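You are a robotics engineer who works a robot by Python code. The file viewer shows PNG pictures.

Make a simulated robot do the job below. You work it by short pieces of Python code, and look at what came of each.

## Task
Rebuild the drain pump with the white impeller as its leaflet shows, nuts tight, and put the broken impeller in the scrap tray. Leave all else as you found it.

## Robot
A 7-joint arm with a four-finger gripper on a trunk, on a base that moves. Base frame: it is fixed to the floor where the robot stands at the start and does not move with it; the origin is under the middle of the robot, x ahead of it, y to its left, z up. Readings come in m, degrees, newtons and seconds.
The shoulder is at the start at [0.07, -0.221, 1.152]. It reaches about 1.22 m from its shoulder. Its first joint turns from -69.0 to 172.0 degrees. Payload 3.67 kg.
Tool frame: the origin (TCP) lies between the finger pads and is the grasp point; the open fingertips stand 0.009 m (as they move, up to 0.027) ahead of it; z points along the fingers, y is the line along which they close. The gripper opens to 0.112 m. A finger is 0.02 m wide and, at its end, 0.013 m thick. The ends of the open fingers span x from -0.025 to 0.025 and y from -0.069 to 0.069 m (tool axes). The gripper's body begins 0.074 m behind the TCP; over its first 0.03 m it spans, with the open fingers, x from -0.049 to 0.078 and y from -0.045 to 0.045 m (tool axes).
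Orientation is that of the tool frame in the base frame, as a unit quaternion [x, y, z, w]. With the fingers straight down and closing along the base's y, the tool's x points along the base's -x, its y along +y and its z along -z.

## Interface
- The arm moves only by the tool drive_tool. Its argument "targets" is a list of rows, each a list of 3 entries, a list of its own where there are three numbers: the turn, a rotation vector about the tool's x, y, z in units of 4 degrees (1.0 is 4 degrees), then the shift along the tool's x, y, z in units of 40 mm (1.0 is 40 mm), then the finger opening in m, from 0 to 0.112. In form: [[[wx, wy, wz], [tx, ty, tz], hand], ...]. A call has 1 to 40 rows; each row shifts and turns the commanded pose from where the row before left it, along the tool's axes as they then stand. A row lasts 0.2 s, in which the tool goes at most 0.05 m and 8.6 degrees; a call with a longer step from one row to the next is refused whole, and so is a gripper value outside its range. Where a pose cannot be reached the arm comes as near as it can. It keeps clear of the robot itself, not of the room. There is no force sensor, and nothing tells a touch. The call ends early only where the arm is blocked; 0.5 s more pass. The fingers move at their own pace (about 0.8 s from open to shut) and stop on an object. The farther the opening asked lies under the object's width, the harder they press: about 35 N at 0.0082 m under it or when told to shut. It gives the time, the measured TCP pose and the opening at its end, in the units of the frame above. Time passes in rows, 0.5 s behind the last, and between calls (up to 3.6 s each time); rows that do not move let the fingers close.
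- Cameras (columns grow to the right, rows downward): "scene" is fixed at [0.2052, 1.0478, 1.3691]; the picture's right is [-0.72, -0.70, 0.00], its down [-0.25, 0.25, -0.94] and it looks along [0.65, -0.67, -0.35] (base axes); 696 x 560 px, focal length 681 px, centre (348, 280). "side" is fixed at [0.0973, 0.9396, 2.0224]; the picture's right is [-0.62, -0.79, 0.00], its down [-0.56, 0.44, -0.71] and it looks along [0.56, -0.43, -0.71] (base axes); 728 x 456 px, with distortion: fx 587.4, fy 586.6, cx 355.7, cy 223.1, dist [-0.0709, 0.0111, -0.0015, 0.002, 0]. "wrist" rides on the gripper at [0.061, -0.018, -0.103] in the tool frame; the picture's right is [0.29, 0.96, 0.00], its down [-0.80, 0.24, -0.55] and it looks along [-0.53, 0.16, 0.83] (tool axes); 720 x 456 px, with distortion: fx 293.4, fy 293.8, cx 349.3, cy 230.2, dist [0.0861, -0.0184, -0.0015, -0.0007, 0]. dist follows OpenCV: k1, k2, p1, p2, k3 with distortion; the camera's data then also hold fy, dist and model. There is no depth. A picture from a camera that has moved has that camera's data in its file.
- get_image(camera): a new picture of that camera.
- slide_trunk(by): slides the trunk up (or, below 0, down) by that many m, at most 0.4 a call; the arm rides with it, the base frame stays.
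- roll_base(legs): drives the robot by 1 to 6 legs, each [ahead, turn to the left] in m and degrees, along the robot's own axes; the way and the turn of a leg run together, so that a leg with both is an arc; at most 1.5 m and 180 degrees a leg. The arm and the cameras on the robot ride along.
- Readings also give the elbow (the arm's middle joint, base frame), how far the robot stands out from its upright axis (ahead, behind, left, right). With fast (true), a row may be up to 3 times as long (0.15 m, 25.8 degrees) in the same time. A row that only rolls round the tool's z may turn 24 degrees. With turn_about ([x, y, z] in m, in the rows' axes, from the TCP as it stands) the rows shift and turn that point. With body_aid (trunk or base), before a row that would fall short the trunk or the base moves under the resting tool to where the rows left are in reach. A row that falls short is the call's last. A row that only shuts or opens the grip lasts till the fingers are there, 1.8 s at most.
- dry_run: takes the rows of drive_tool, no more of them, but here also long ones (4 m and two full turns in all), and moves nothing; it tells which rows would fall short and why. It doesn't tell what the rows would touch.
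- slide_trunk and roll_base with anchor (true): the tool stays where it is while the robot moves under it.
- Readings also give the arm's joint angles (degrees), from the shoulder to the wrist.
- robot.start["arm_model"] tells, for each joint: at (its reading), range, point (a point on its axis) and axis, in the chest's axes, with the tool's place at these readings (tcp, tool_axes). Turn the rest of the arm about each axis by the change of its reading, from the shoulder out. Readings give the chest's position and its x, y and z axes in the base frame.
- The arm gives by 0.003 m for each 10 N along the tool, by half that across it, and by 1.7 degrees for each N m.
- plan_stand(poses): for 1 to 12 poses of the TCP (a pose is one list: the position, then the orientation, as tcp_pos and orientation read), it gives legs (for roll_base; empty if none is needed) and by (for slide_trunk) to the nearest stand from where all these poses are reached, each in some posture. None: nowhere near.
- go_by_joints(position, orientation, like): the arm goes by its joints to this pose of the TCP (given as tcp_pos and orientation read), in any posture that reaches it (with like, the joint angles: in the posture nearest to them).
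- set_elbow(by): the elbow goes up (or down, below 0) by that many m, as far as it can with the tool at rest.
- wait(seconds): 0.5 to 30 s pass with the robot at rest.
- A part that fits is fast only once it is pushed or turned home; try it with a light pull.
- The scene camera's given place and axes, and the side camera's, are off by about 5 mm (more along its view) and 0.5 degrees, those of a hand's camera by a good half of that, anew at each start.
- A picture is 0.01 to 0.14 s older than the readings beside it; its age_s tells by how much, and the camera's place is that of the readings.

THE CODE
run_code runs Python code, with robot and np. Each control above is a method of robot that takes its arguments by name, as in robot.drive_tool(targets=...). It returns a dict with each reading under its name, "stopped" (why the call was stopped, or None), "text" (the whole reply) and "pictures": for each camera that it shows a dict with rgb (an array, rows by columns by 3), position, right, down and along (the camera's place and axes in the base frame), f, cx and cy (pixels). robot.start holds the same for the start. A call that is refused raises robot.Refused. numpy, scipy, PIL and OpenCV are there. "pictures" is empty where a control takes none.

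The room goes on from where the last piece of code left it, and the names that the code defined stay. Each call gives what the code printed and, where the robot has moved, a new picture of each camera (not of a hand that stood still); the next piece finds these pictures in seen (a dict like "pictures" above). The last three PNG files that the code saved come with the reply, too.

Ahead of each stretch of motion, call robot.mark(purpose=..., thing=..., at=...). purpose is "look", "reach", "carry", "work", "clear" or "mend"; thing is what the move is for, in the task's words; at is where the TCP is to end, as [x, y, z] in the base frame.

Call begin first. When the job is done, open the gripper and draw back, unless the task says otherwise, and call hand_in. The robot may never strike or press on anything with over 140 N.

Request:
begin()

```text
The code runs in /workdir/runs/start0.
t: 0.0
tcp_pos: [0.4174, 0.3409, 1.2083]
orientation: [0.0, 1.0, 0.0, 0.0]
finger_gap: 0.112
joint angles: [128.9, -5.4, 89.9, 97.2, 128.2, 82.0, -80.2]
elbow: [0.4715, -0.1344, 1.4771]
trunk travel left (down, up): [-0.6, 0.24]
robot x, y, heading: [0.0012, -0.002, 0.1]
stands out: [0.559, 0.28, 0.418, 0.3]
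chest position: [0.0002, -0.0005, 1.1518]
chest axes: [[1.0, 0.0, -0.0002], [0.0, 1.0, 0.0], [0.0002, 0.0, 1.0]]
at 0 s; pictures: scene, wrist, side
```

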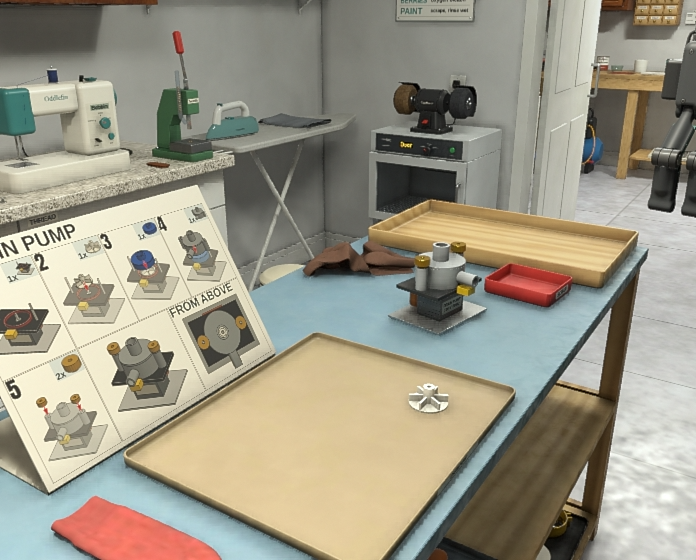

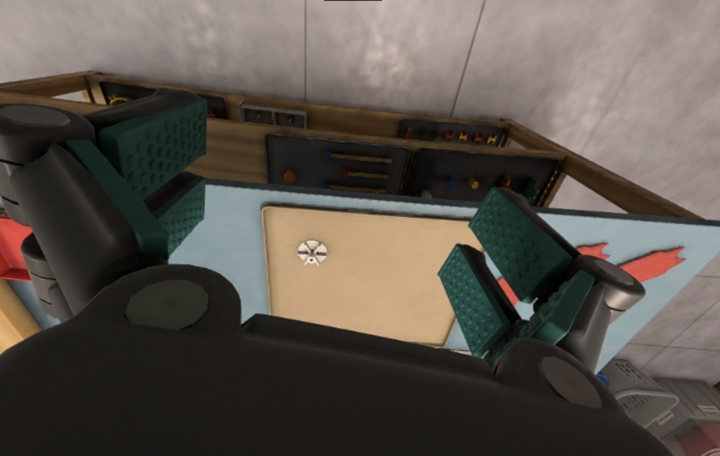

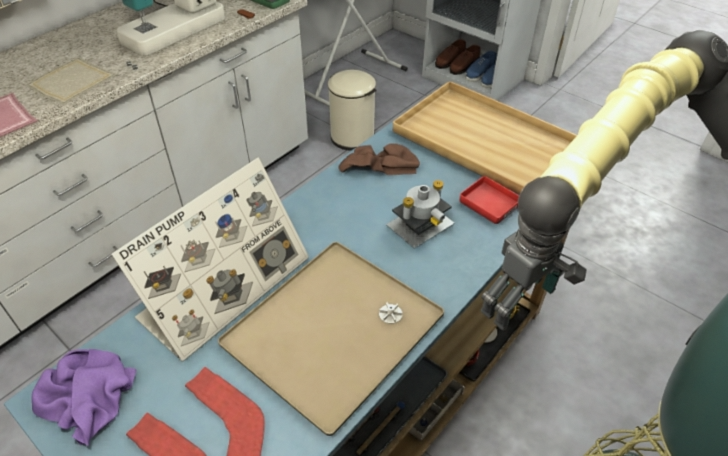

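```python
from PIL import Image
import cv2, os, json
print(robot.start.keys())
print(robot.start['arm_model'])
P=robot.start['pictures']
for k,v in P.items(): print(k,{a:(b if a!='rgb' else b.shape) for a,b in v.items()})
def crop(img,box,s,name):
    x0,y0,x1,y1=box
    im=Image.fromarray(img[y0:y1,x0:x1]).resize(((x1-x0)*s,(y1-y0)*s),Image.LANCZOS)
    im.save(name)
crop(P['scene']['rgb'],(0,180,290,500),4,'a.png')
crop(P['scene']['rgb'],(370,220,590,430),5,'b.png')
crop(P['side']['rgb'],(100,150,320,370),5,'c.png')
```

```text
dict_keys(['stopped', 'text', 't', 'tcp_pos', 'orientation', 'finger_gap', 'joint angles', 'elbow', 'trunk travel left (down, up)', 'robot x, y, heading', 'stands out', 'chest position', 'chest axes', 'pictures', 'arm_model'])
{'at': [128.94, -5.37, 89.86, 97.24, 128.25, 82.0, -80.22], 'range': [[-66.0, 170.0], [-23.0, 147.0], [-147.0, 147.0], [2.0, 144.0], [-164.0, 164.0], [-115.0, 115.0], [-172.0, 172.0]], 'point': [[0.0698, -0.1361, 0.0001], [0.0698, -0.2214, 0.0001], [0.1906, -0.2068, 0.0977], [0.4699, -0.1363, 0.3233], [0.4718, 0.0215, 0.3244], [0.4169, 0.3401, 0.2789], [0.4169, 0.3401, 0.2239]], 'axis': [[0.0, -1.0, 0.0], [0.6286, 0.0, -0.7777], [0.7743, 0.0936, 0.6258], [-0.6288, 0.0025, 0.7776], [-0.1682, 0.9759, -0.1392], [-0.9855, -0.1699, -0.0002], [0.0002, 0.0, -1.0]], 'slides': [False, False, False, False, False, False, False], 'tcp': [0.4169, 0.3401, 0.0574], 'tool_axes': [[-1.0, 0.0, -0.0002], [0.0, 1.0, 0.0], [0.0002, 0.0, -1.0]]}
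scene {'position': array([0.2052, 1.0478, 1.3691]), 'right': array([-0.7188, -0.6952,  0.    ]), 'down': array([-0.2459,  0.2542, -0.9354]), 'along': array([ 0.6503, -0.6723, -0.3536]), 'f': 681.3, 'cx': 348.0, 'cy': 280.0, 'age_s': 0.088, 'rgb': (560, 696, 3)}
wrist {'position': array([0.3553, 0.3219, 1.314 ]), 'right': array([-0.2879,  0.9577,  0.0013]), 'down': array([0.7975, 0.2388, 0.5539]), 'along': array([ 0.5302,  0.1606, -0.8326]), 'f': 293.4, 'cx': 349.3, 'cy': 230.2, 'fy': 293.8, 'dist': array([ 0.0861, -0.0184, -0.0015, -0.0007,  0.    ]), 'model': 'radial', 'age_s': 0.114, 'rgb': (456, 720, 3)}
side {'position': array([0.0973, 0.9396, 2.0224]), 'right': array([-0.6163, -0.7875,  0.    ]), 'down': array([-0.5583,  0.4369, -0.7053]), 'along': array([ 0.5554, -0.4346, -0.709 ]), 'f': 587.4, 'cx': 355.7, 'cy': 223.1, 'fy': 586.6, 'dist': array([-0.0709,  0.0111, -0.0015,  0.002 ,  0.    ]), 'model': 'radial', 'age_s': 0.113, 'rgb': (456, 728, 3)}
at 0 s; pictures: a.png, b.png, c.png
```

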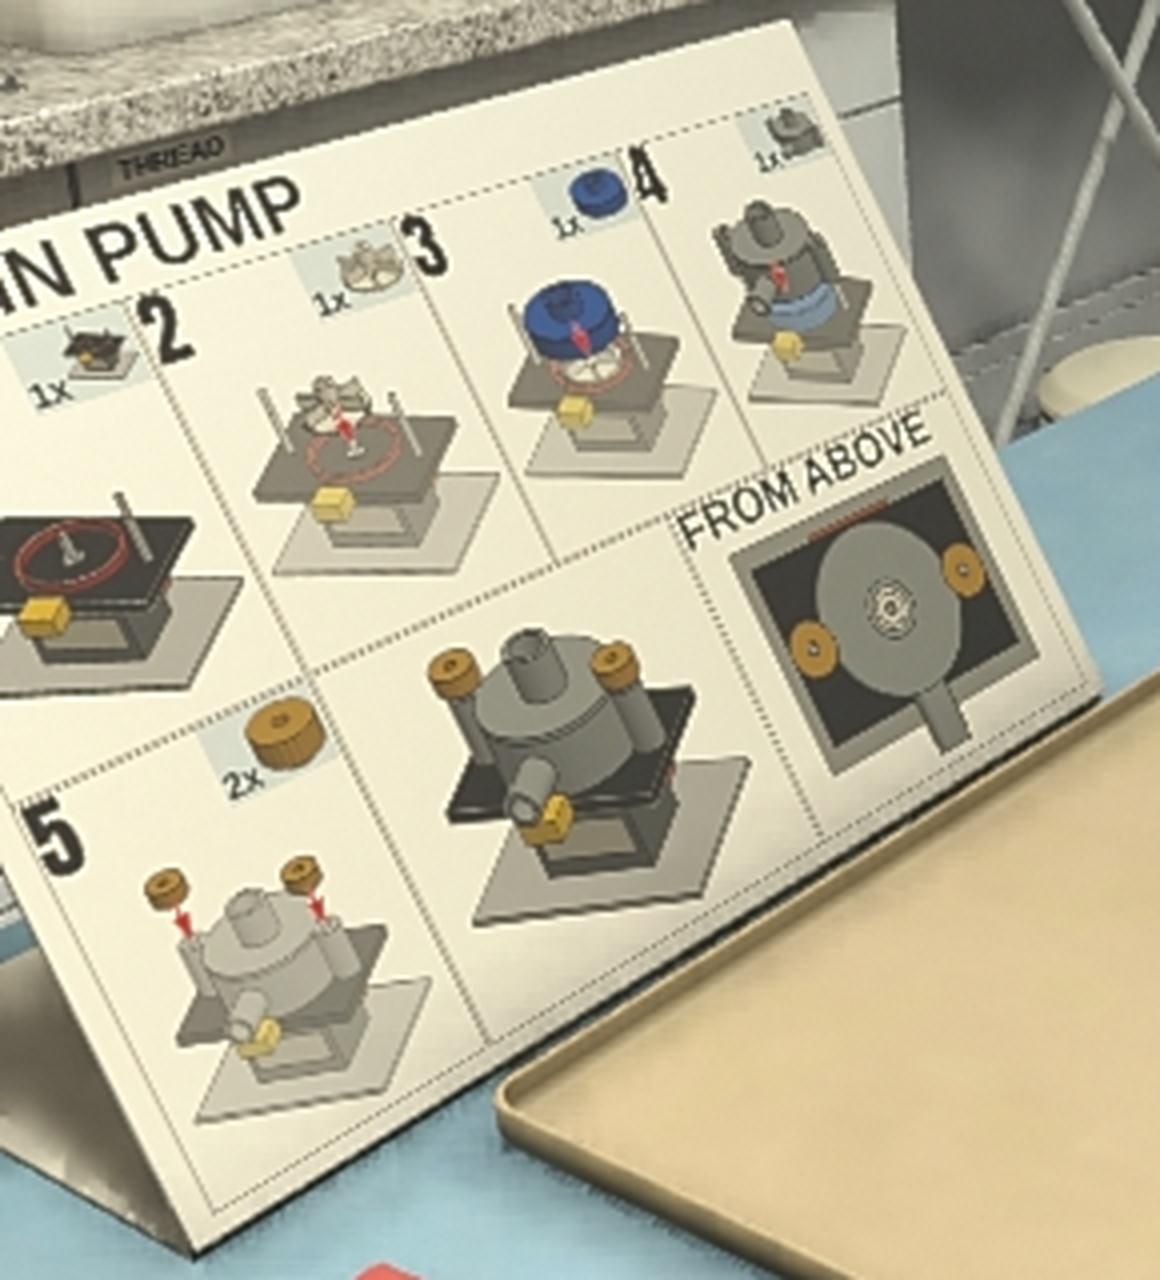

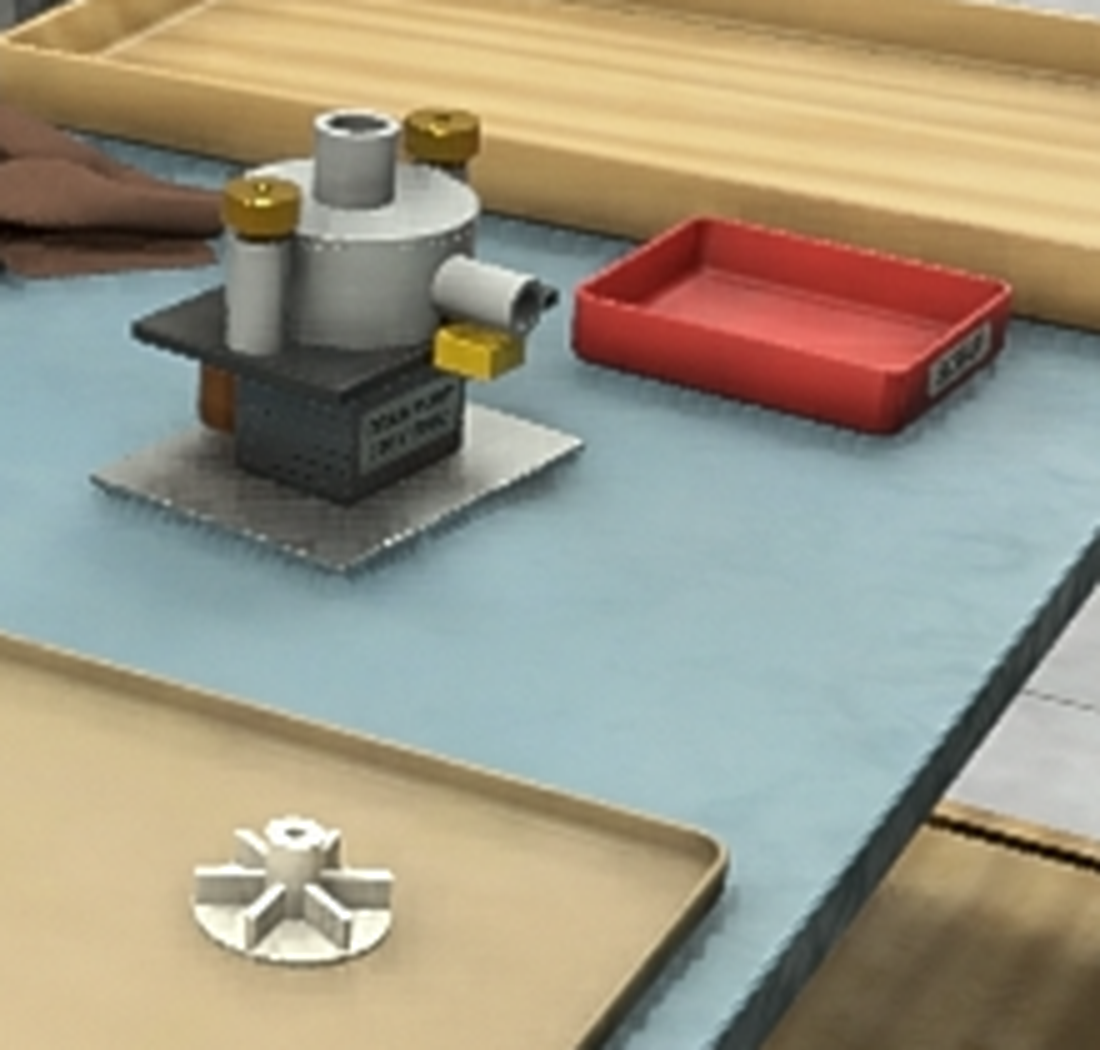

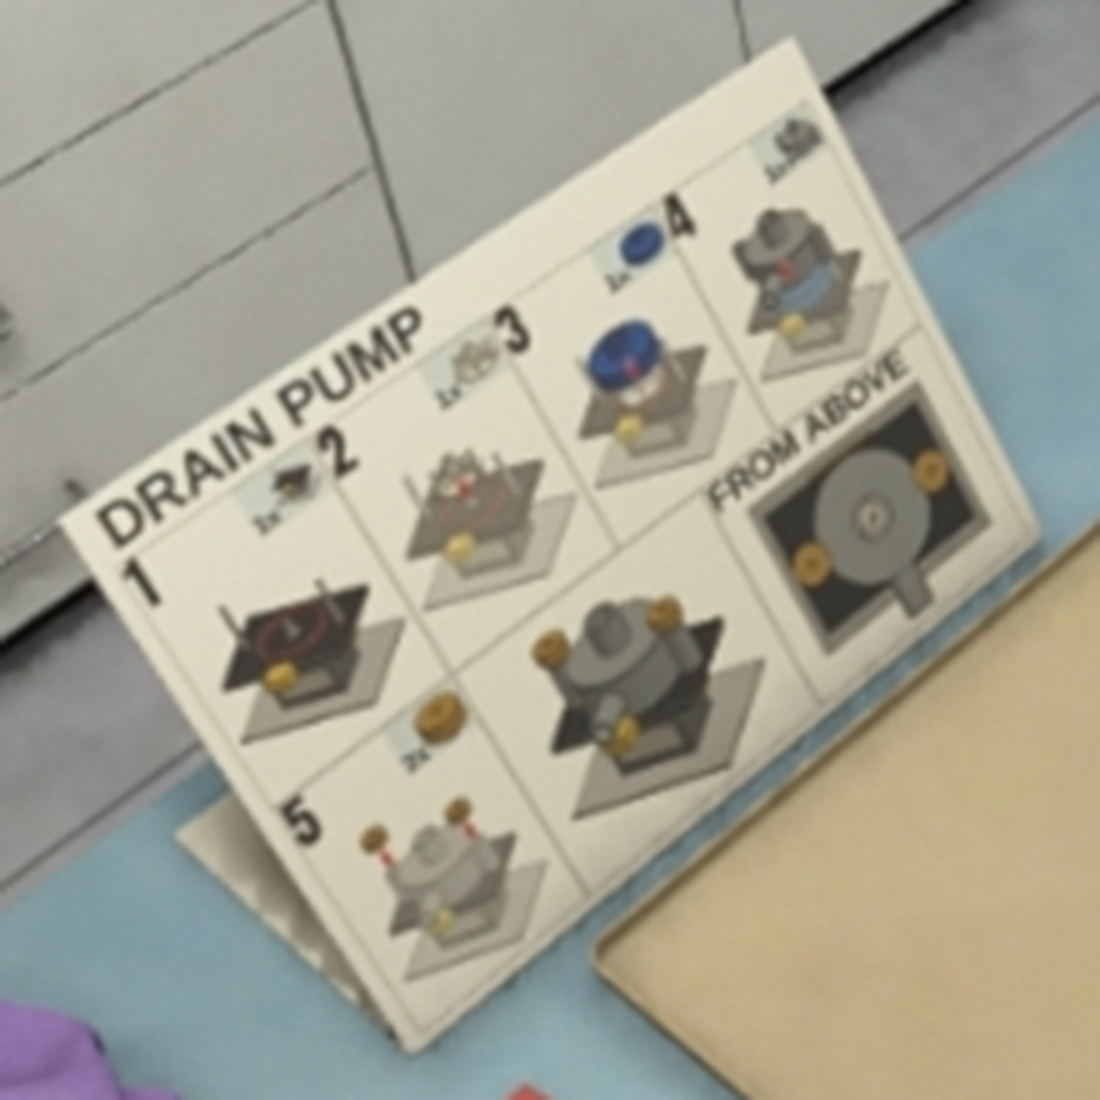

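```python
from scipy.spatial.transform import Rotation as Rot
from scipy.optimize import least_squares
np.set_printoptions(precision=4,suppress=True)
def K(c): return np.array([[c['f'],0,c['cx']],[0,c.get('fy',c['f']),c['cy']],[0,0,1.]])
def D(c): return np.array(c.get('dist',np.zeros(5)),float)
def RC(c):
    R=np.array([c['right'],c['down'],c['along']],float)
    u,s,vt=np.linalg.svd(R); return u@vt
def ray(c,u,v):
    p=cv2.undistortPointsIter(np.array([[[u,v]]],float),K(c),D(c),None,None,(3,50,1e-9))[0,0]
    d=RC(c).T@np.array([p[0],p[1],1]); return np.array(c['position']),d/np.linalg.norm(d)
def proj(c,X):
    X=np.atleast_2d(np.array(X,float)); Y=(X-np.array(c['position']))@RC(c).T
    return cv2.projectPoints(Y,np.zeros(3),np.zeros(3),K(c),D(c))[0][:,0]
def tri(*obs):
    A=np.zeros((3,3));b=np.zeros(3);rs=[]
    for c,u,v in obs:
        o,d=ray(c,u,v);M=np.eye(3)-np.outer(d,d);A+=M;b+=M@o;rs.append((o,M))
    X=np.linalg.solve(A,b);return X,[round(np.linalg.norm(M@(X-o))*1000,1) for o,M in rs]
def onz(c,u,v,z):
    o,d=ray(c,u,v);return o+d*(z-o[2])/d[2]
def grab(cam,n=1):
    ims=[]
    for i in range(n):
        r=robot.get_image(camera=cam)
        c=r['pictures'][cam]; ims.append(c['rgb'].astype(float))
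    c=dict(c); c['rgb']=np.clip(np.mean(ims,0)+.5,0,255).astype(np.uint8); return c
from PIL import ImageDraw
def zoom(c,box,s,name,step=10,pts=None,gain=1.0):
    img=c['rgb'] if isinstance(c,dict) else c
    x0,y0,x1,y1=box
    a=img[y0:y1,x0:x1]
    if gain!=1.0: a=(255*(a/255.)**(1/gain)).astype(np.uint8)
    im=Image.fromarray(a).resize(((x1-x0)*s,(y1-y0)*s),Image.BICUBIC)
    d=ImageDraw.Draw(im)
    if step:
        for x in range((x0//step+1)*step,x1,step):
            X=(x-x0+.5)*s; d.line([(X,0),(X,8)],fill=(255,0,0)); d.text((X+2,8),str(x),fill=(255,0,0))
        for y in range((y0//step+1)*step,y1,step):
            Y=(y-y0+.5)*s; d.line([(0,Y),(8,Y)],fill=(255,0,0)); d.text((10,Y-5),str(y),fill=(255,0,0))
    if pts is not None:
        for p in pts:
            X=(p[0]-x0+.5)*s;Y=(p[1]-y0+.5)*s
            d.ellipse([X-1.5,Y-1.5,X+1.5,Y+1.5],fill=(255,0,255))
    im.save(name)
S0=grab('scene',6);D0=grab('side',6);W0=grab('wrist',3)
zoom(S0,(380,230,500,345),9,'a.png')
zoom(D0,(375,165,475,260),10,'b.png')
zoom(W0,(250,190,370,300),9,'c.png')
```

```text
at 0 s; pictures: a.png, b.png, c.png
```

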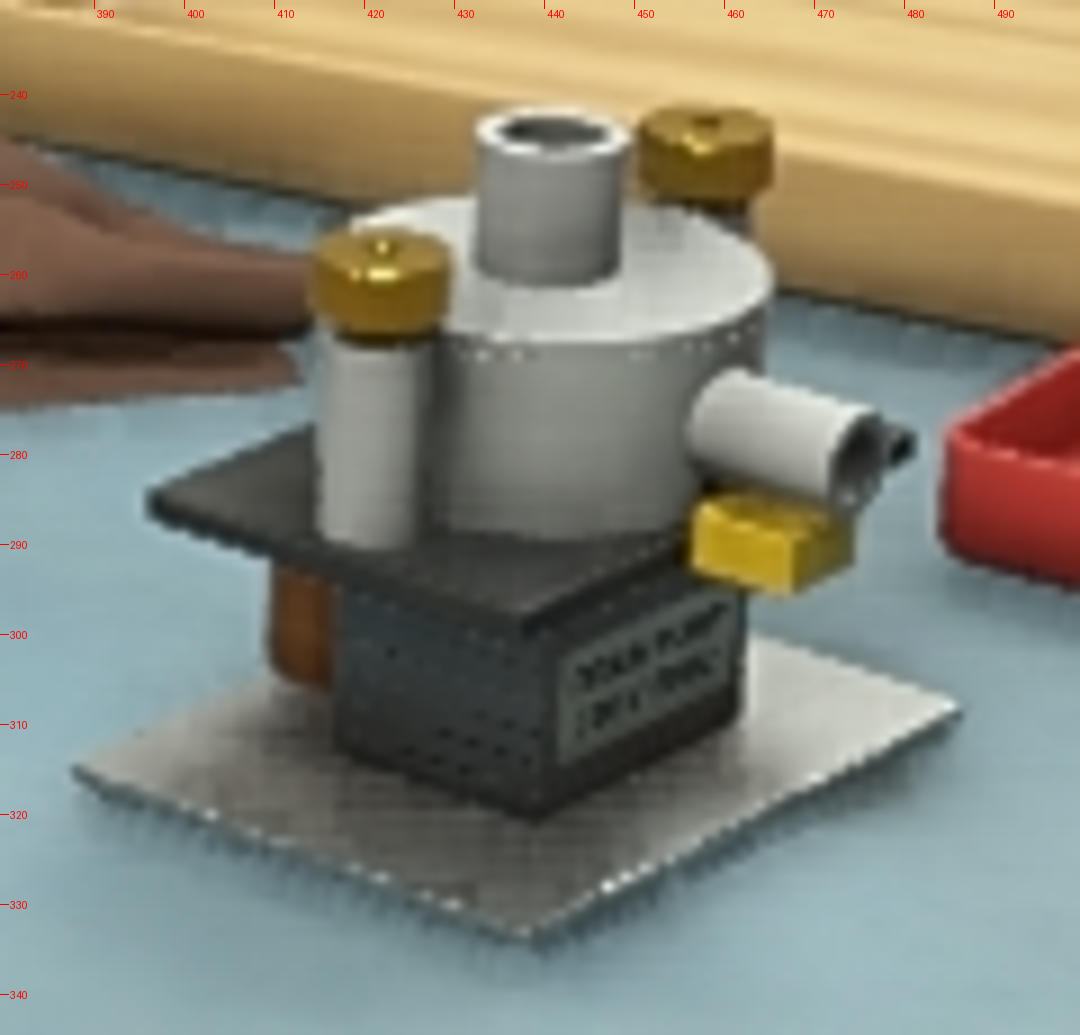

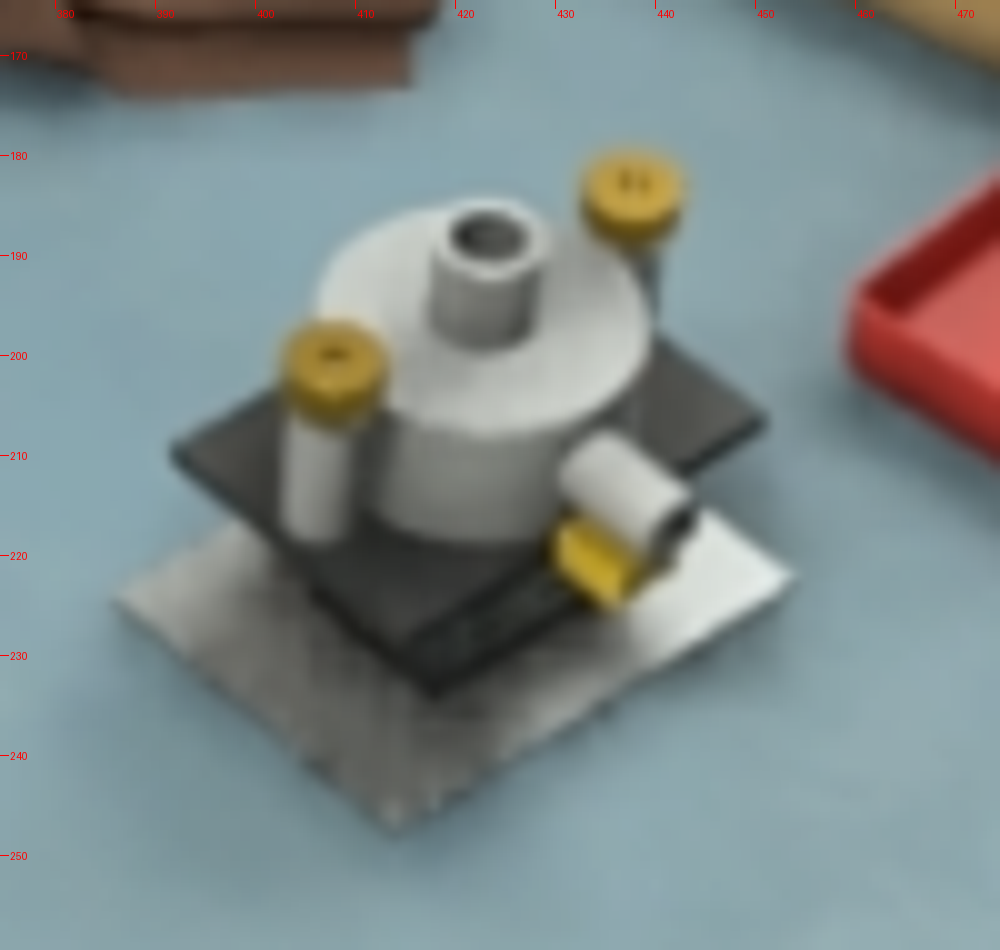

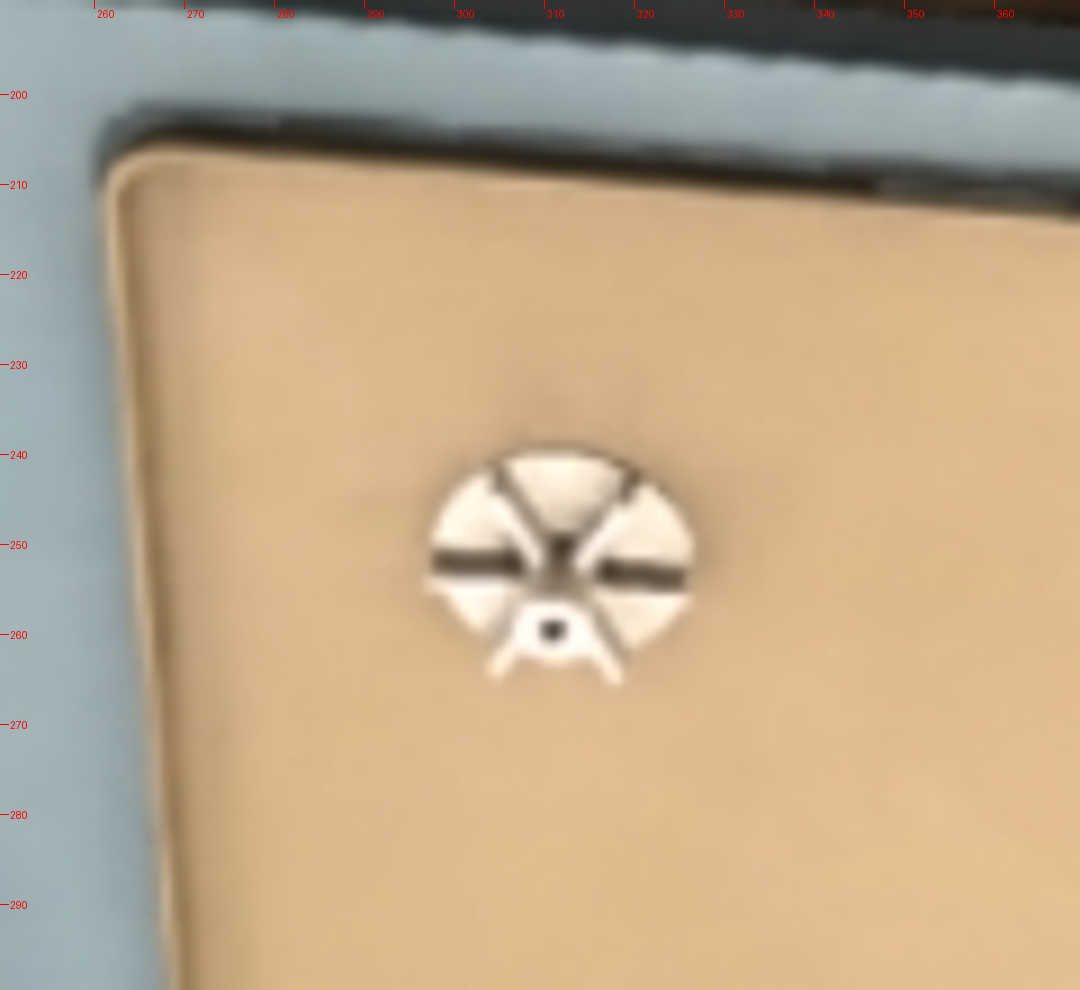

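```python
def px(box,s,X,Y): return (box[0]+X/s-.5, box[1]+Y/s-.5)
bs=(380,230);bd=(375,165)
pairs={'inlet':((552,131),(489,237)),'nutL':((382,247),(335,355)),'nutR':((708,123),(634,181)),
'base_c1':((72,769),(113,598)),'base_c2':((528,937),(393,830)),'base_c3':((963,708),(795,574)),
'plate1':((145,495),(168,453)),'plate2':((526,610),(408,640)),'plate3':((915,437),(768,418)),'outlet':((856,462),(672,530))}
for k,(a,b) in pairs.items():
    print(k,*tri((S0,*px(bs,9,*a)),(D0,*px(bd,10,*b))))
zoom(S0,(395,370,465,425),14,'a.png')
zoom(D0,(365,290,420,335),16,'b.png')
zoom(D0,(445,165,535,235),10,'c.png')
```

```text
inlet [0.8953 0.092  0.9964] [np.float64(1.8), np.float64(1.8)]
nutL [0.8951 0.1455 0.985 ] [np.float64(2.2), np.float64(2.2)]
nutR [0.8963 0.0368 0.9853] [np.float64(1.6), np.float64(1.6)]
base_c1 [0.9519 0.1676 0.8641] [np.float64(2.5), np.float64(2.5)]
base_c2 [0.8402 0.1627 0.8612] [np.float64(1.8), np.float64(1.8)]
base_c3 [0.8423 0.0092 0.8618] [np.float64(1.5), np.float64(1.5)]
plate1 [0.9394 0.1617 0.926 ] [np.float64(2.4), np.float64(2.4)]
plate2 [0.847  0.1582 0.9261] [np.float64(2.5), np.float64(2.5)]
plate3 [0.85   0.0227 0.9243] [np.float64(1.8), np.float64(1.8)]
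outlet [0.8208 0.0898 0.9449] [np.float64(1.6), np.float64(1.6)]
at 0 s; pictures: a.png, b.png, c.png
```

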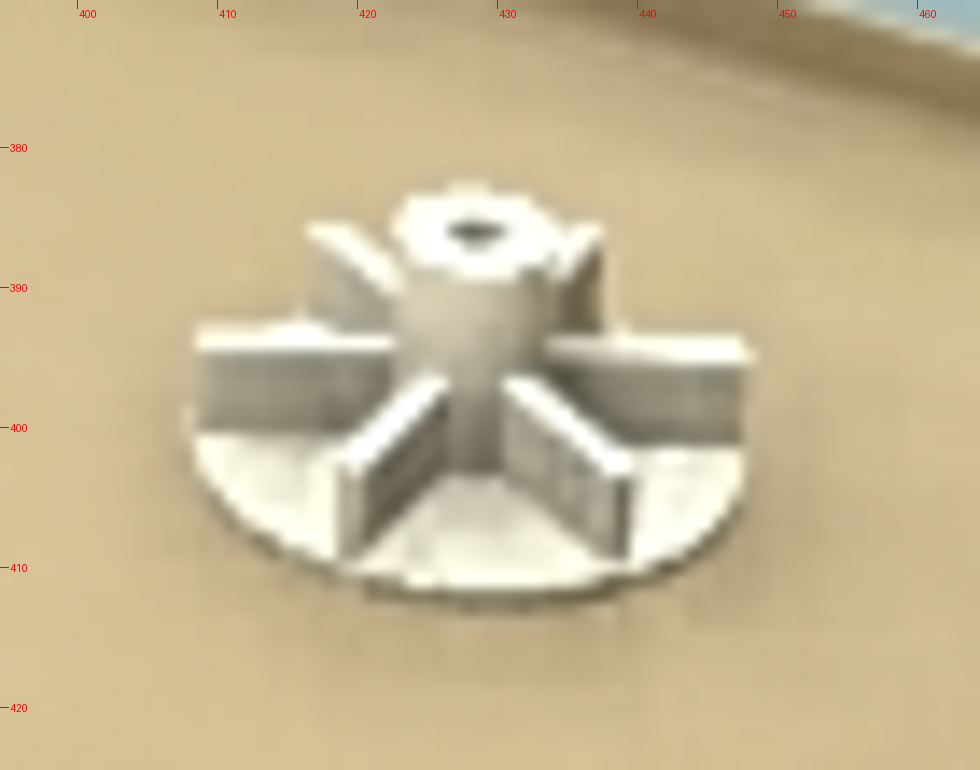

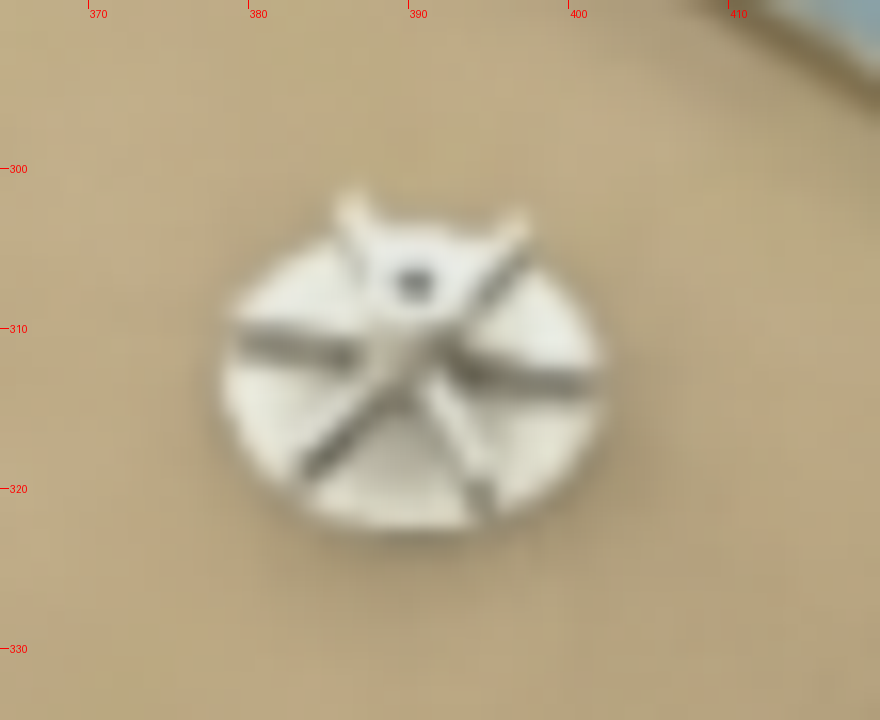

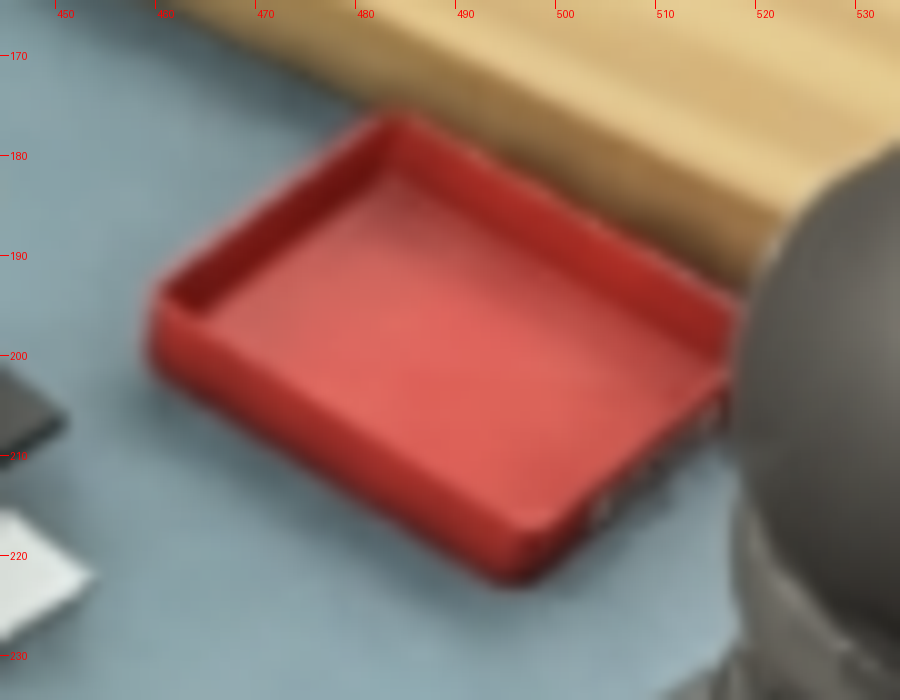

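```python
oS=(S0,*px((395,370),14,477,232));oD=(D0,*px((365,290),16,415,284));oW=(W0,*px((250,190),9,553,630))
print('imp',tri(oS,oD),tri(oS,oW),tri(oD,oW),tri(oS,oD,oW))
for p in [(160,292),(395,108),(525,535)]:
    print('scrap',onz(D0,*px((445,165),10,*p),0.887))
print('scrap scene',[onz(S0,u,v,.887) for u,v in [(485,278),(509,263),(572,277),(549,295)]])
print('mat',[onz(S0,u,v,.872) for u,v in [(316,333),(515,390),(124,456)]],[onz(D0,u,v,.872) for u,v in [(336,243),(443,312),(219,342),(330,434)]])
print('table',[onz(S0,u,v,.86) for u,v in [(648,247),(430,545)]])
print('leaflet',tri((S0,197,185),(D0,258,157)),tri((S0,275,354),(D0,308,256)),tri((S0,49,494),(D0,182,360)))
print(robot.plan_stand(poses=[[.895,.145,.98,0,1,0,0],[.895,.037,.98,0,1,0,0],[.7,.42,.87,0,1,0,0],[.8,-.1,.9,0,1,0,0],[.895,.09,1.15,0,1,0,0]]))
```

```text
imp (array([0.7156, 0.3523, 0.8837]), [np.float64(1.9), np.float64(1.9)]) (array([0.7147, 0.355 , 0.8845]), [np.float64(1.5), np.float64(1.5)]) (array([0.7107, 0.3542, 0.888 ]), [np.float64(0.7), np.float64(0.7)]) (array([0.7137, 0.3542, 0.8851]), [np.float64(2.3), np.float64(2.0), np.float64(1.3)])
scrap [ 0.8951 -0.0671  0.887 ]
scrap [ 0.9097 -0.1806  0.887 ]
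scrap [ 0.7622 -0.0754  0.887 ]
scrap scene [array([ 0.9011, -0.0691,  0.887 ]), array([ 0.9154, -0.1826,  0.887 ]), array([ 0.7777, -0.1964,  0.887 ]), array([ 0.7628, -0.0754,  0.887 ])]
mat [array([0.9804, 0.3251, 0.872 ]), array([0.6331, 0.2581, 0.872 ]), array([0.8926, 0.7321, 0.872 ])] [array([0.9718, 0.3221, 0.872 ]), array([0.631 , 0.2553, 0.872 ]), array([0.8874, 0.7235, 0.872 ]), array([0.5499, 0.6527, 0.872 ])]
table [array([ 0.776 , -0.5881,  0.86  ]), array([0.5374, 0.5815, 0.86  ])]
leaflet (array([1.13  , 0.4378, 1.1235]), [np.float64(2.7), np.float64(2.7)]) (array([0.9963, 0.4007, 0.8533]), [np.float64(2.6), np.float64(2.6)]) (array([0.9121, 0.8153, 0.852 ]), [np.float64(3.8), np.float64(3.8)])
{'stopped': None, 'text': 'legs: [[0.15, 0.0]]\nby: 0.0', 'legs': [[0.15, 0.0]], 'by': 0.0, 'pictures': {}}
at 0 s; pictures: scene, wrist, side
```

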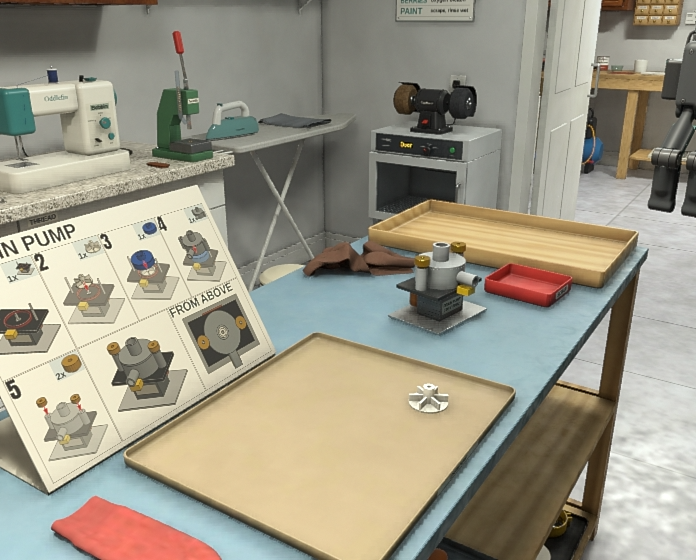

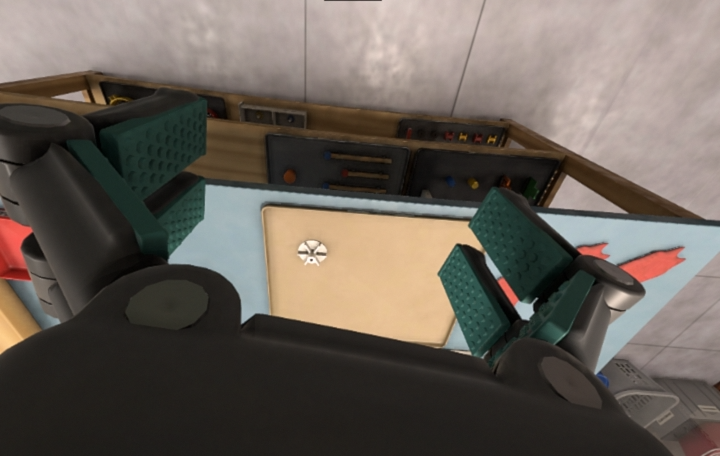

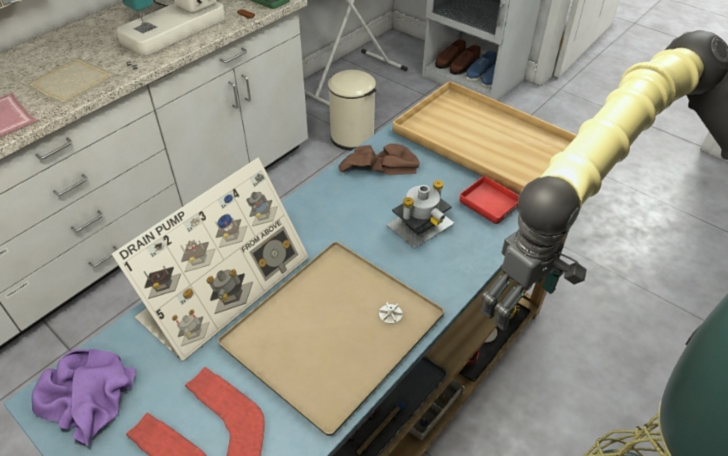

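```python
zoom(W0,(0,60,720,400),2,'a.png',step=50,gain=1.6)
zoom(D0,(470,220,600,340),8,'b.png',gain=1.4)
zoom(S0,(630,20,696,230),5,'c.png',gain=1.4)
def Rz(deg): return Rot.from_euler('z',deg,degrees=True)
DOWN=Rot.from_quat([0,1,0,0])
def ori(yaw): return Rz(yaw)*DOWN
def row(p0,R0,p1,R1,g):
    w=(R0.inv()*R1).as_rotvec(degrees=True)/4
    t=R0.inv().apply(np.array(p1)-np.array(p0))/0.04
    return [w.tolist(),t.tolist(),float(g)]
p0=np.array(robot.start['tcp_pos']);R0=DOWN
for p in [[.895,.145,.99],[.895,.037,.99],[.895,.09,1.1],[.85,.42,.89],[.85,.42,1.0],[.84,-.13,.9]]:
    print(p,robot.dry_run(targets=[row(p0,R0,p,DOWN,.06)])['text'])
```

```text
[0.895, 0.145, 0.99] every row is in reach
[0.895, 0.037, 0.99] every row is in reach
[0.895, 0.09, 1.1] every row is in reach
[0.85, 0.42, 0.89] would fall short: row 1 (row 1: joint 2 at its end (1 is at the shoulder); short by 0.046 m and 0.0 degrees; no clear posture reaches the last pose from here; it does with the base 0.2 m ahead and 0.0 to the left; it does with the tool turned by [21.0, -21.0, 0.0] degrees about the base axes; with body_aid the robot looks for a place from which the rows are in reach)
[0.85, 0.42, 1.0] would fall short: row 1 (row 1: joint 2 at its end (1 is at the shoulder); short by 0.048 m and 0.0 degrees; no clear posture reaches the last pose from here; it does with the base 0.2 m ahead and 0.0 to the left; it does with the tool turned by [21.0, -21.0, 0.0] degrees about the base axes; with body_aid the robot looks for a place from which the rows are in reach)
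[0.84, -0.13, 0.9] every row is in reach
at 0 s; pictures: scene, wrist, side, a.png, b.png, c.png
```

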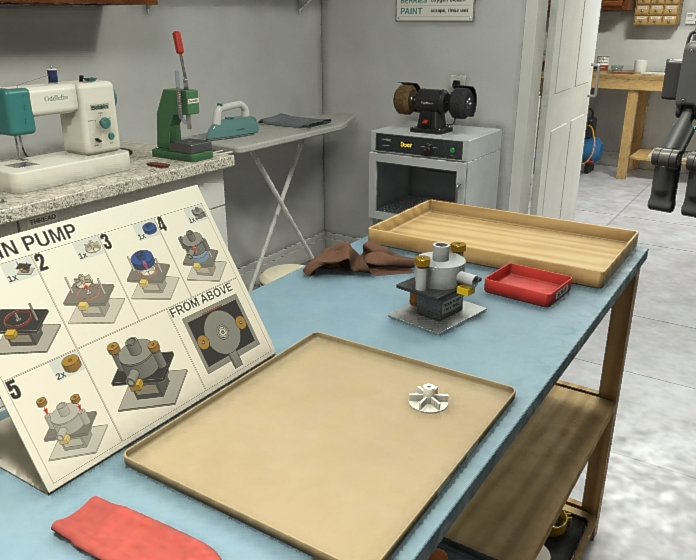

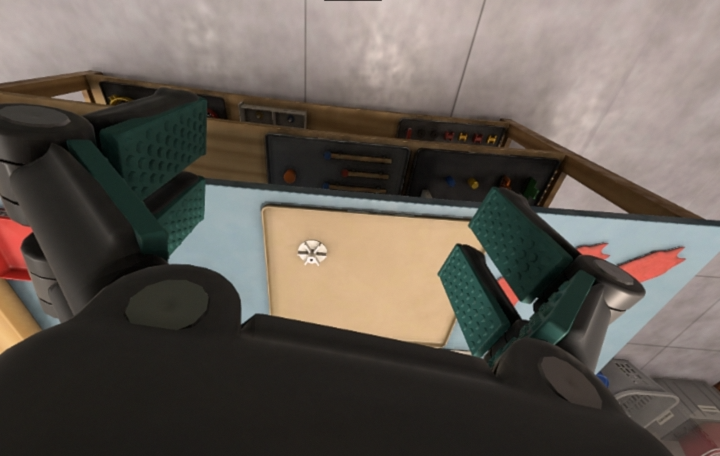

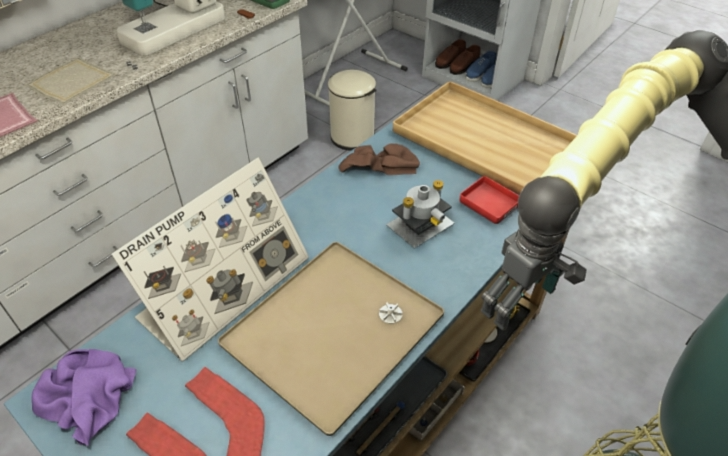

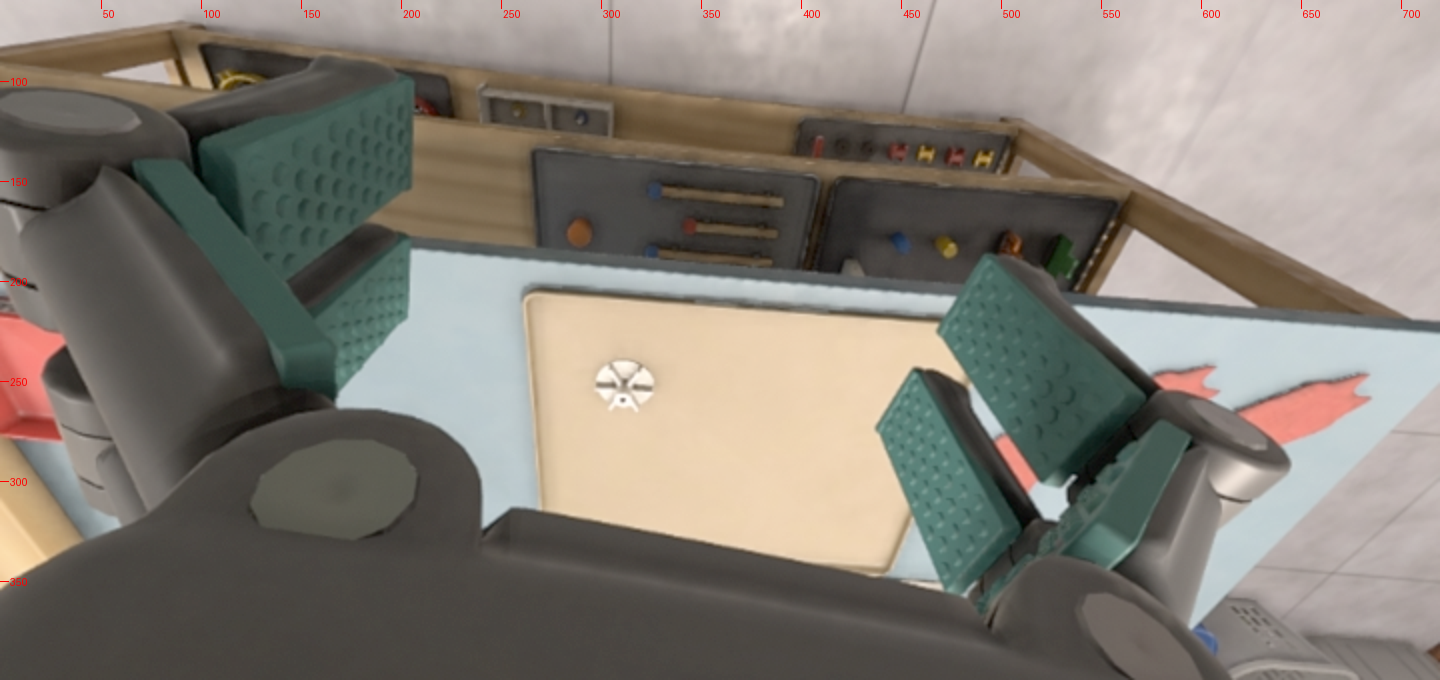

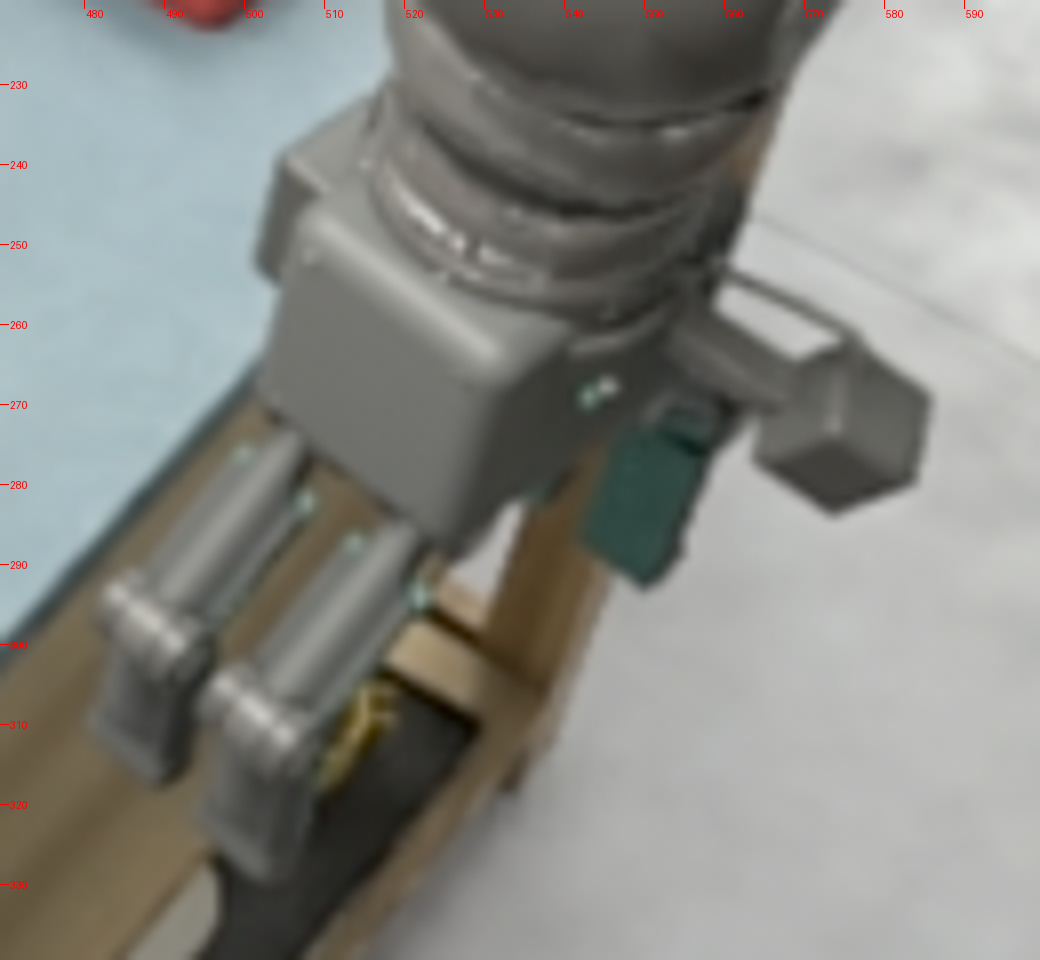

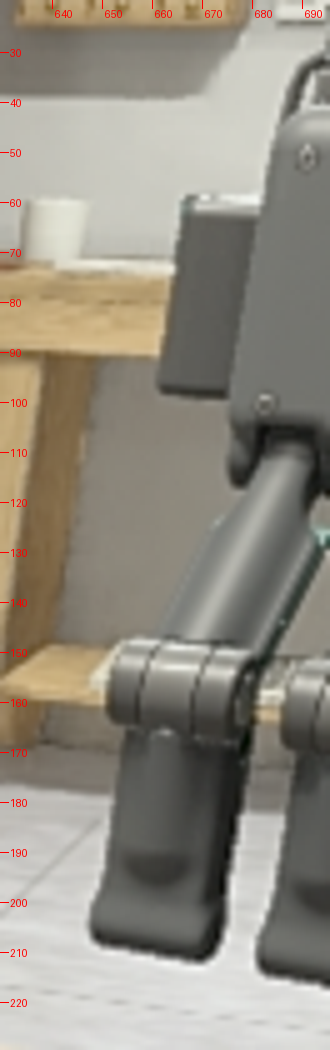

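```python
p0=np.array(robot.start['tcp_pos'])
def totool(c,p,R):
    d=dict(c); d['position']=R.inv().apply(np.array(c['position'])-p)
    for k in('right','down','along'): d[k]=R.inv().apply(c[k])
    return d
WT=totool(W0,p0,DOWN);print({k:WT[k] for k in('position','right','down','along')})
def onplane(c,u,v,ax,val):
    o,d=ray(c,u,v);return o+d*(val-o[ax])/d[ax]
def q(X,Y): return px((0,60),2,X,Y)
for n,(X,Y),y in [('L1a',(413,80),-.056),('L1b',(411,186),-.056),('L2a',(409,238),-.056),('L2b',(408,316),-.056),('L1base',(230,150),-.056),('R1a',(987,256),.056),('R1b',(938,328),.056),('R2a',(915,370),.056),('R2b',(877,428),.056),('R1base',(1047,482),.056),('R2base',(948,592),.056)]:
    print(n,onplane(WT,*q(X,Y),1,y))
AM=robot.start['arm_model']
def fk(qd):
    T=np.eye(4);pts=[]
    for a0,a,p,ax in zip(AM['at'],qd,AM['point'],AM['axis']):
        ax=np.array(ax)/np.linalg.norm(ax);R=Rot.from_rotvec(ax*np.radians(a-a0)).as_matrix()
        M=np.eye(4);M[:3,:3]=R;M[:3,3]=np.array(p)-R@np.array(p);pts.append(T[:3,:3]@np.array(p)+T[:3,3]);T=T@M
    return T[:3,:3]@np.array(AM['tcp'])+T[:3,3],Rot.from_matrix(T[:3,:3]@np.array(AM['tool_axes']).T),pts
def ik(p,R,chest,q0):
    lo=np.array(AM['range'])[:,0];hi=np.array(AM['range'])[:,1]
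    def f(x):
        a,b,_=fk(x);return np.r_[(a+chest-p)*1000,(b*R.inv()).as_rotvec(degrees=True)*5,(x-q0)*0.003]
    r=least_squares(f,np.clip(q0,lo+.1,hi-.1),bounds=(lo,hi));return r.x,np.linalg.norm(r.fun[:6])
q0=np.array(AM['at'])
for bx in(0,.15,.2):
  for p in [[.895,.145,.99],[.895,.037,.99],[.714,.354,.89],[.85,.36,.89],[.8,.45,.89],[.84,-.13,.9]]:
    x,e=ik(np.array(p),DOWN,np.array([bx,0,1.152]),q0);print(bx,p,x.round(0),round(e,2))
```

```text
{'position': array([ 0.0621, -0.019 , -0.1057]), 'right': array([ 0.2879,  0.9577, -0.0013]), 'down': array([-0.7975,  0.2388, -0.5539]), 'along': array([-0.5302,  0.1606,  0.8326])}
L1a [ 0.0317 -0.056  -0.0052]
L1b [ 0.0146 -0.056  -0.0054]
L2a [ 0.0048 -0.056  -0.0059]
L2b [-0.0125 -0.056  -0.0053]
L1base [ 0.0331 -0.056  -0.0478]
R1a [0.0265 0.056  0.0107]
R1b [0.0069 0.056  0.0117]
R2a [-0.0048  0.056   0.0104]
R2b [-0.025  0.056  0.011]
R1base [ 0.0083  0.056  -0.037 ]
R2base [-0.0229  0.056  -0.0369]
0 [0.895, 0.145, 0.99] [ 104.    3.   70.   59.  112.   82. -127.] 0.0
0 [0.895, 0.037, 0.99] [ 106.   14.   69.   69.  111.   80. -129.] 0.0
0 [0.714, 0.354, 0.89] [ 103.  -12.   68.   69.  111.   72. -105.] 0.0
0 [0.85, 0.36, 0.89] [  95.  -21.   68.   36.  112.   80. -126.] 0.0
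0 [0.8, 0.45, 0.89] [  87.  -23.   90.   40.   87.   86. -117.] 22.62
0 [0.84, -0.13, 0.9] [ 105.   31.   63.   87.  105.   73. -130.] 0.0
0.15 [0.895, 0.145, 0.99] [ 110.   11.   70.   88.  111.   76. -109.] 0.0
0.15 [0.895, 0.037, 0.99] [ 111.   22.   69.   96.  109.   76. -112.] 0.0
0.15 [0.714, 0.354, 0.89] [108. -11.  68.  90. 110.  66. -87.] 0.0
0.15 [0.85, 0.36, 0.89] [ 103.  -12.   68.   71.  111.   72. -103.] 0.0
0.15 [0.8, 0.45, 0.89] [ 103.  -22.   68.   64.  113.   73. -101.] 0.0
0.15 [0.84, -0.13, 0.9] [ 111.   39.   60.  111.  100.   70. -114.] 0.0
0.2 [0.895, 0.145, 0.99] [ 112.   12.   70.   96.  110.   74. -103.] 0.0
0.2 [0.895, 0.037, 0.99] [ 113.   24.   69.  103.  108.   74. -107.] 0.0
0.2 [0.714, 0.354, 0.89] [110. -12.  68.  95. 109.  64. -81.] 0.0
0.2 [0.85, 0.36, 0.89] [105. -11.  68.  78. 111.  69. -97.] 0.0
0.2 [0.8, 0.45, 0.89] [105. -21.  69.  71. 113.  70. -95.] 0.0
0.2 [0.84, -0.13, 0.9] [ 112.   42.   60.  118.   98.   69. -109.] 0.0
at 0 s; pictures: none, as the robot has not moved
```

```python
LOG=[];VIEWS=[]
def rd(r):
    global LAST
    LAST=r
    p=np.array(r['tcp_pos']);R=Rot.from_quat(r['orientation'])
    return p,R
def yawof(R):
    x=R.apply([-1,0,0]);return np.degrees(np.arctan2(x[1],x[0]))
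def show(r):
    p,R=rd(r);z=R.apply([0,0,1])
    print('t',r['t'],'p',p,'yaw %.1f'%yawof(R),'tilt',np.degrees(z[:2]).round(2),'gap',r['finger_gap'],'j',r['joint angles'],'stopped',r['stopped'])
robot.mark(purpose='reach',thing='first nut',at=[0.895,0.145,1.0])
r=robot.roll_base(legs=[[0.15,0.0]])
print(r['text']);show(r)
```

```text
t: 1.4
tcp_pos: [0.5665, 0.3391, 1.2113]
orientation: [0.0, 1.0, 0.0, 0.0]
finger_gap: 0.112
joint angles: [128.9, -5.4, 89.9, 97.2, 128.3, 82.0, -80.2]
elbow: [0.6202, -0.1336, 1.4739]
trunk travel left (down, up): [-0.6, 0.24]
robot x, y, heading: [0.1536, 0.0011, 0.3]
stands out: [0.557, 0.28, 0.418, 0.3]
chest position: [0.15, -0.0002, 1.1521]
chest axes: [[1.0, 0.0, 0.0013], [0.0, 1.0, 0.0], [-0.0013, 0.0, 1.0]]
t 1.4 p [0.5665 0.3391 1.2113] yaw 0.0 tilt [0. 0.] gap 0.112 j [128.9, -5.4, 89.9, 97.2, 128.3, 82.0, -80.2] stopped None
at 1 s; pictures: scene, wrist, side
```

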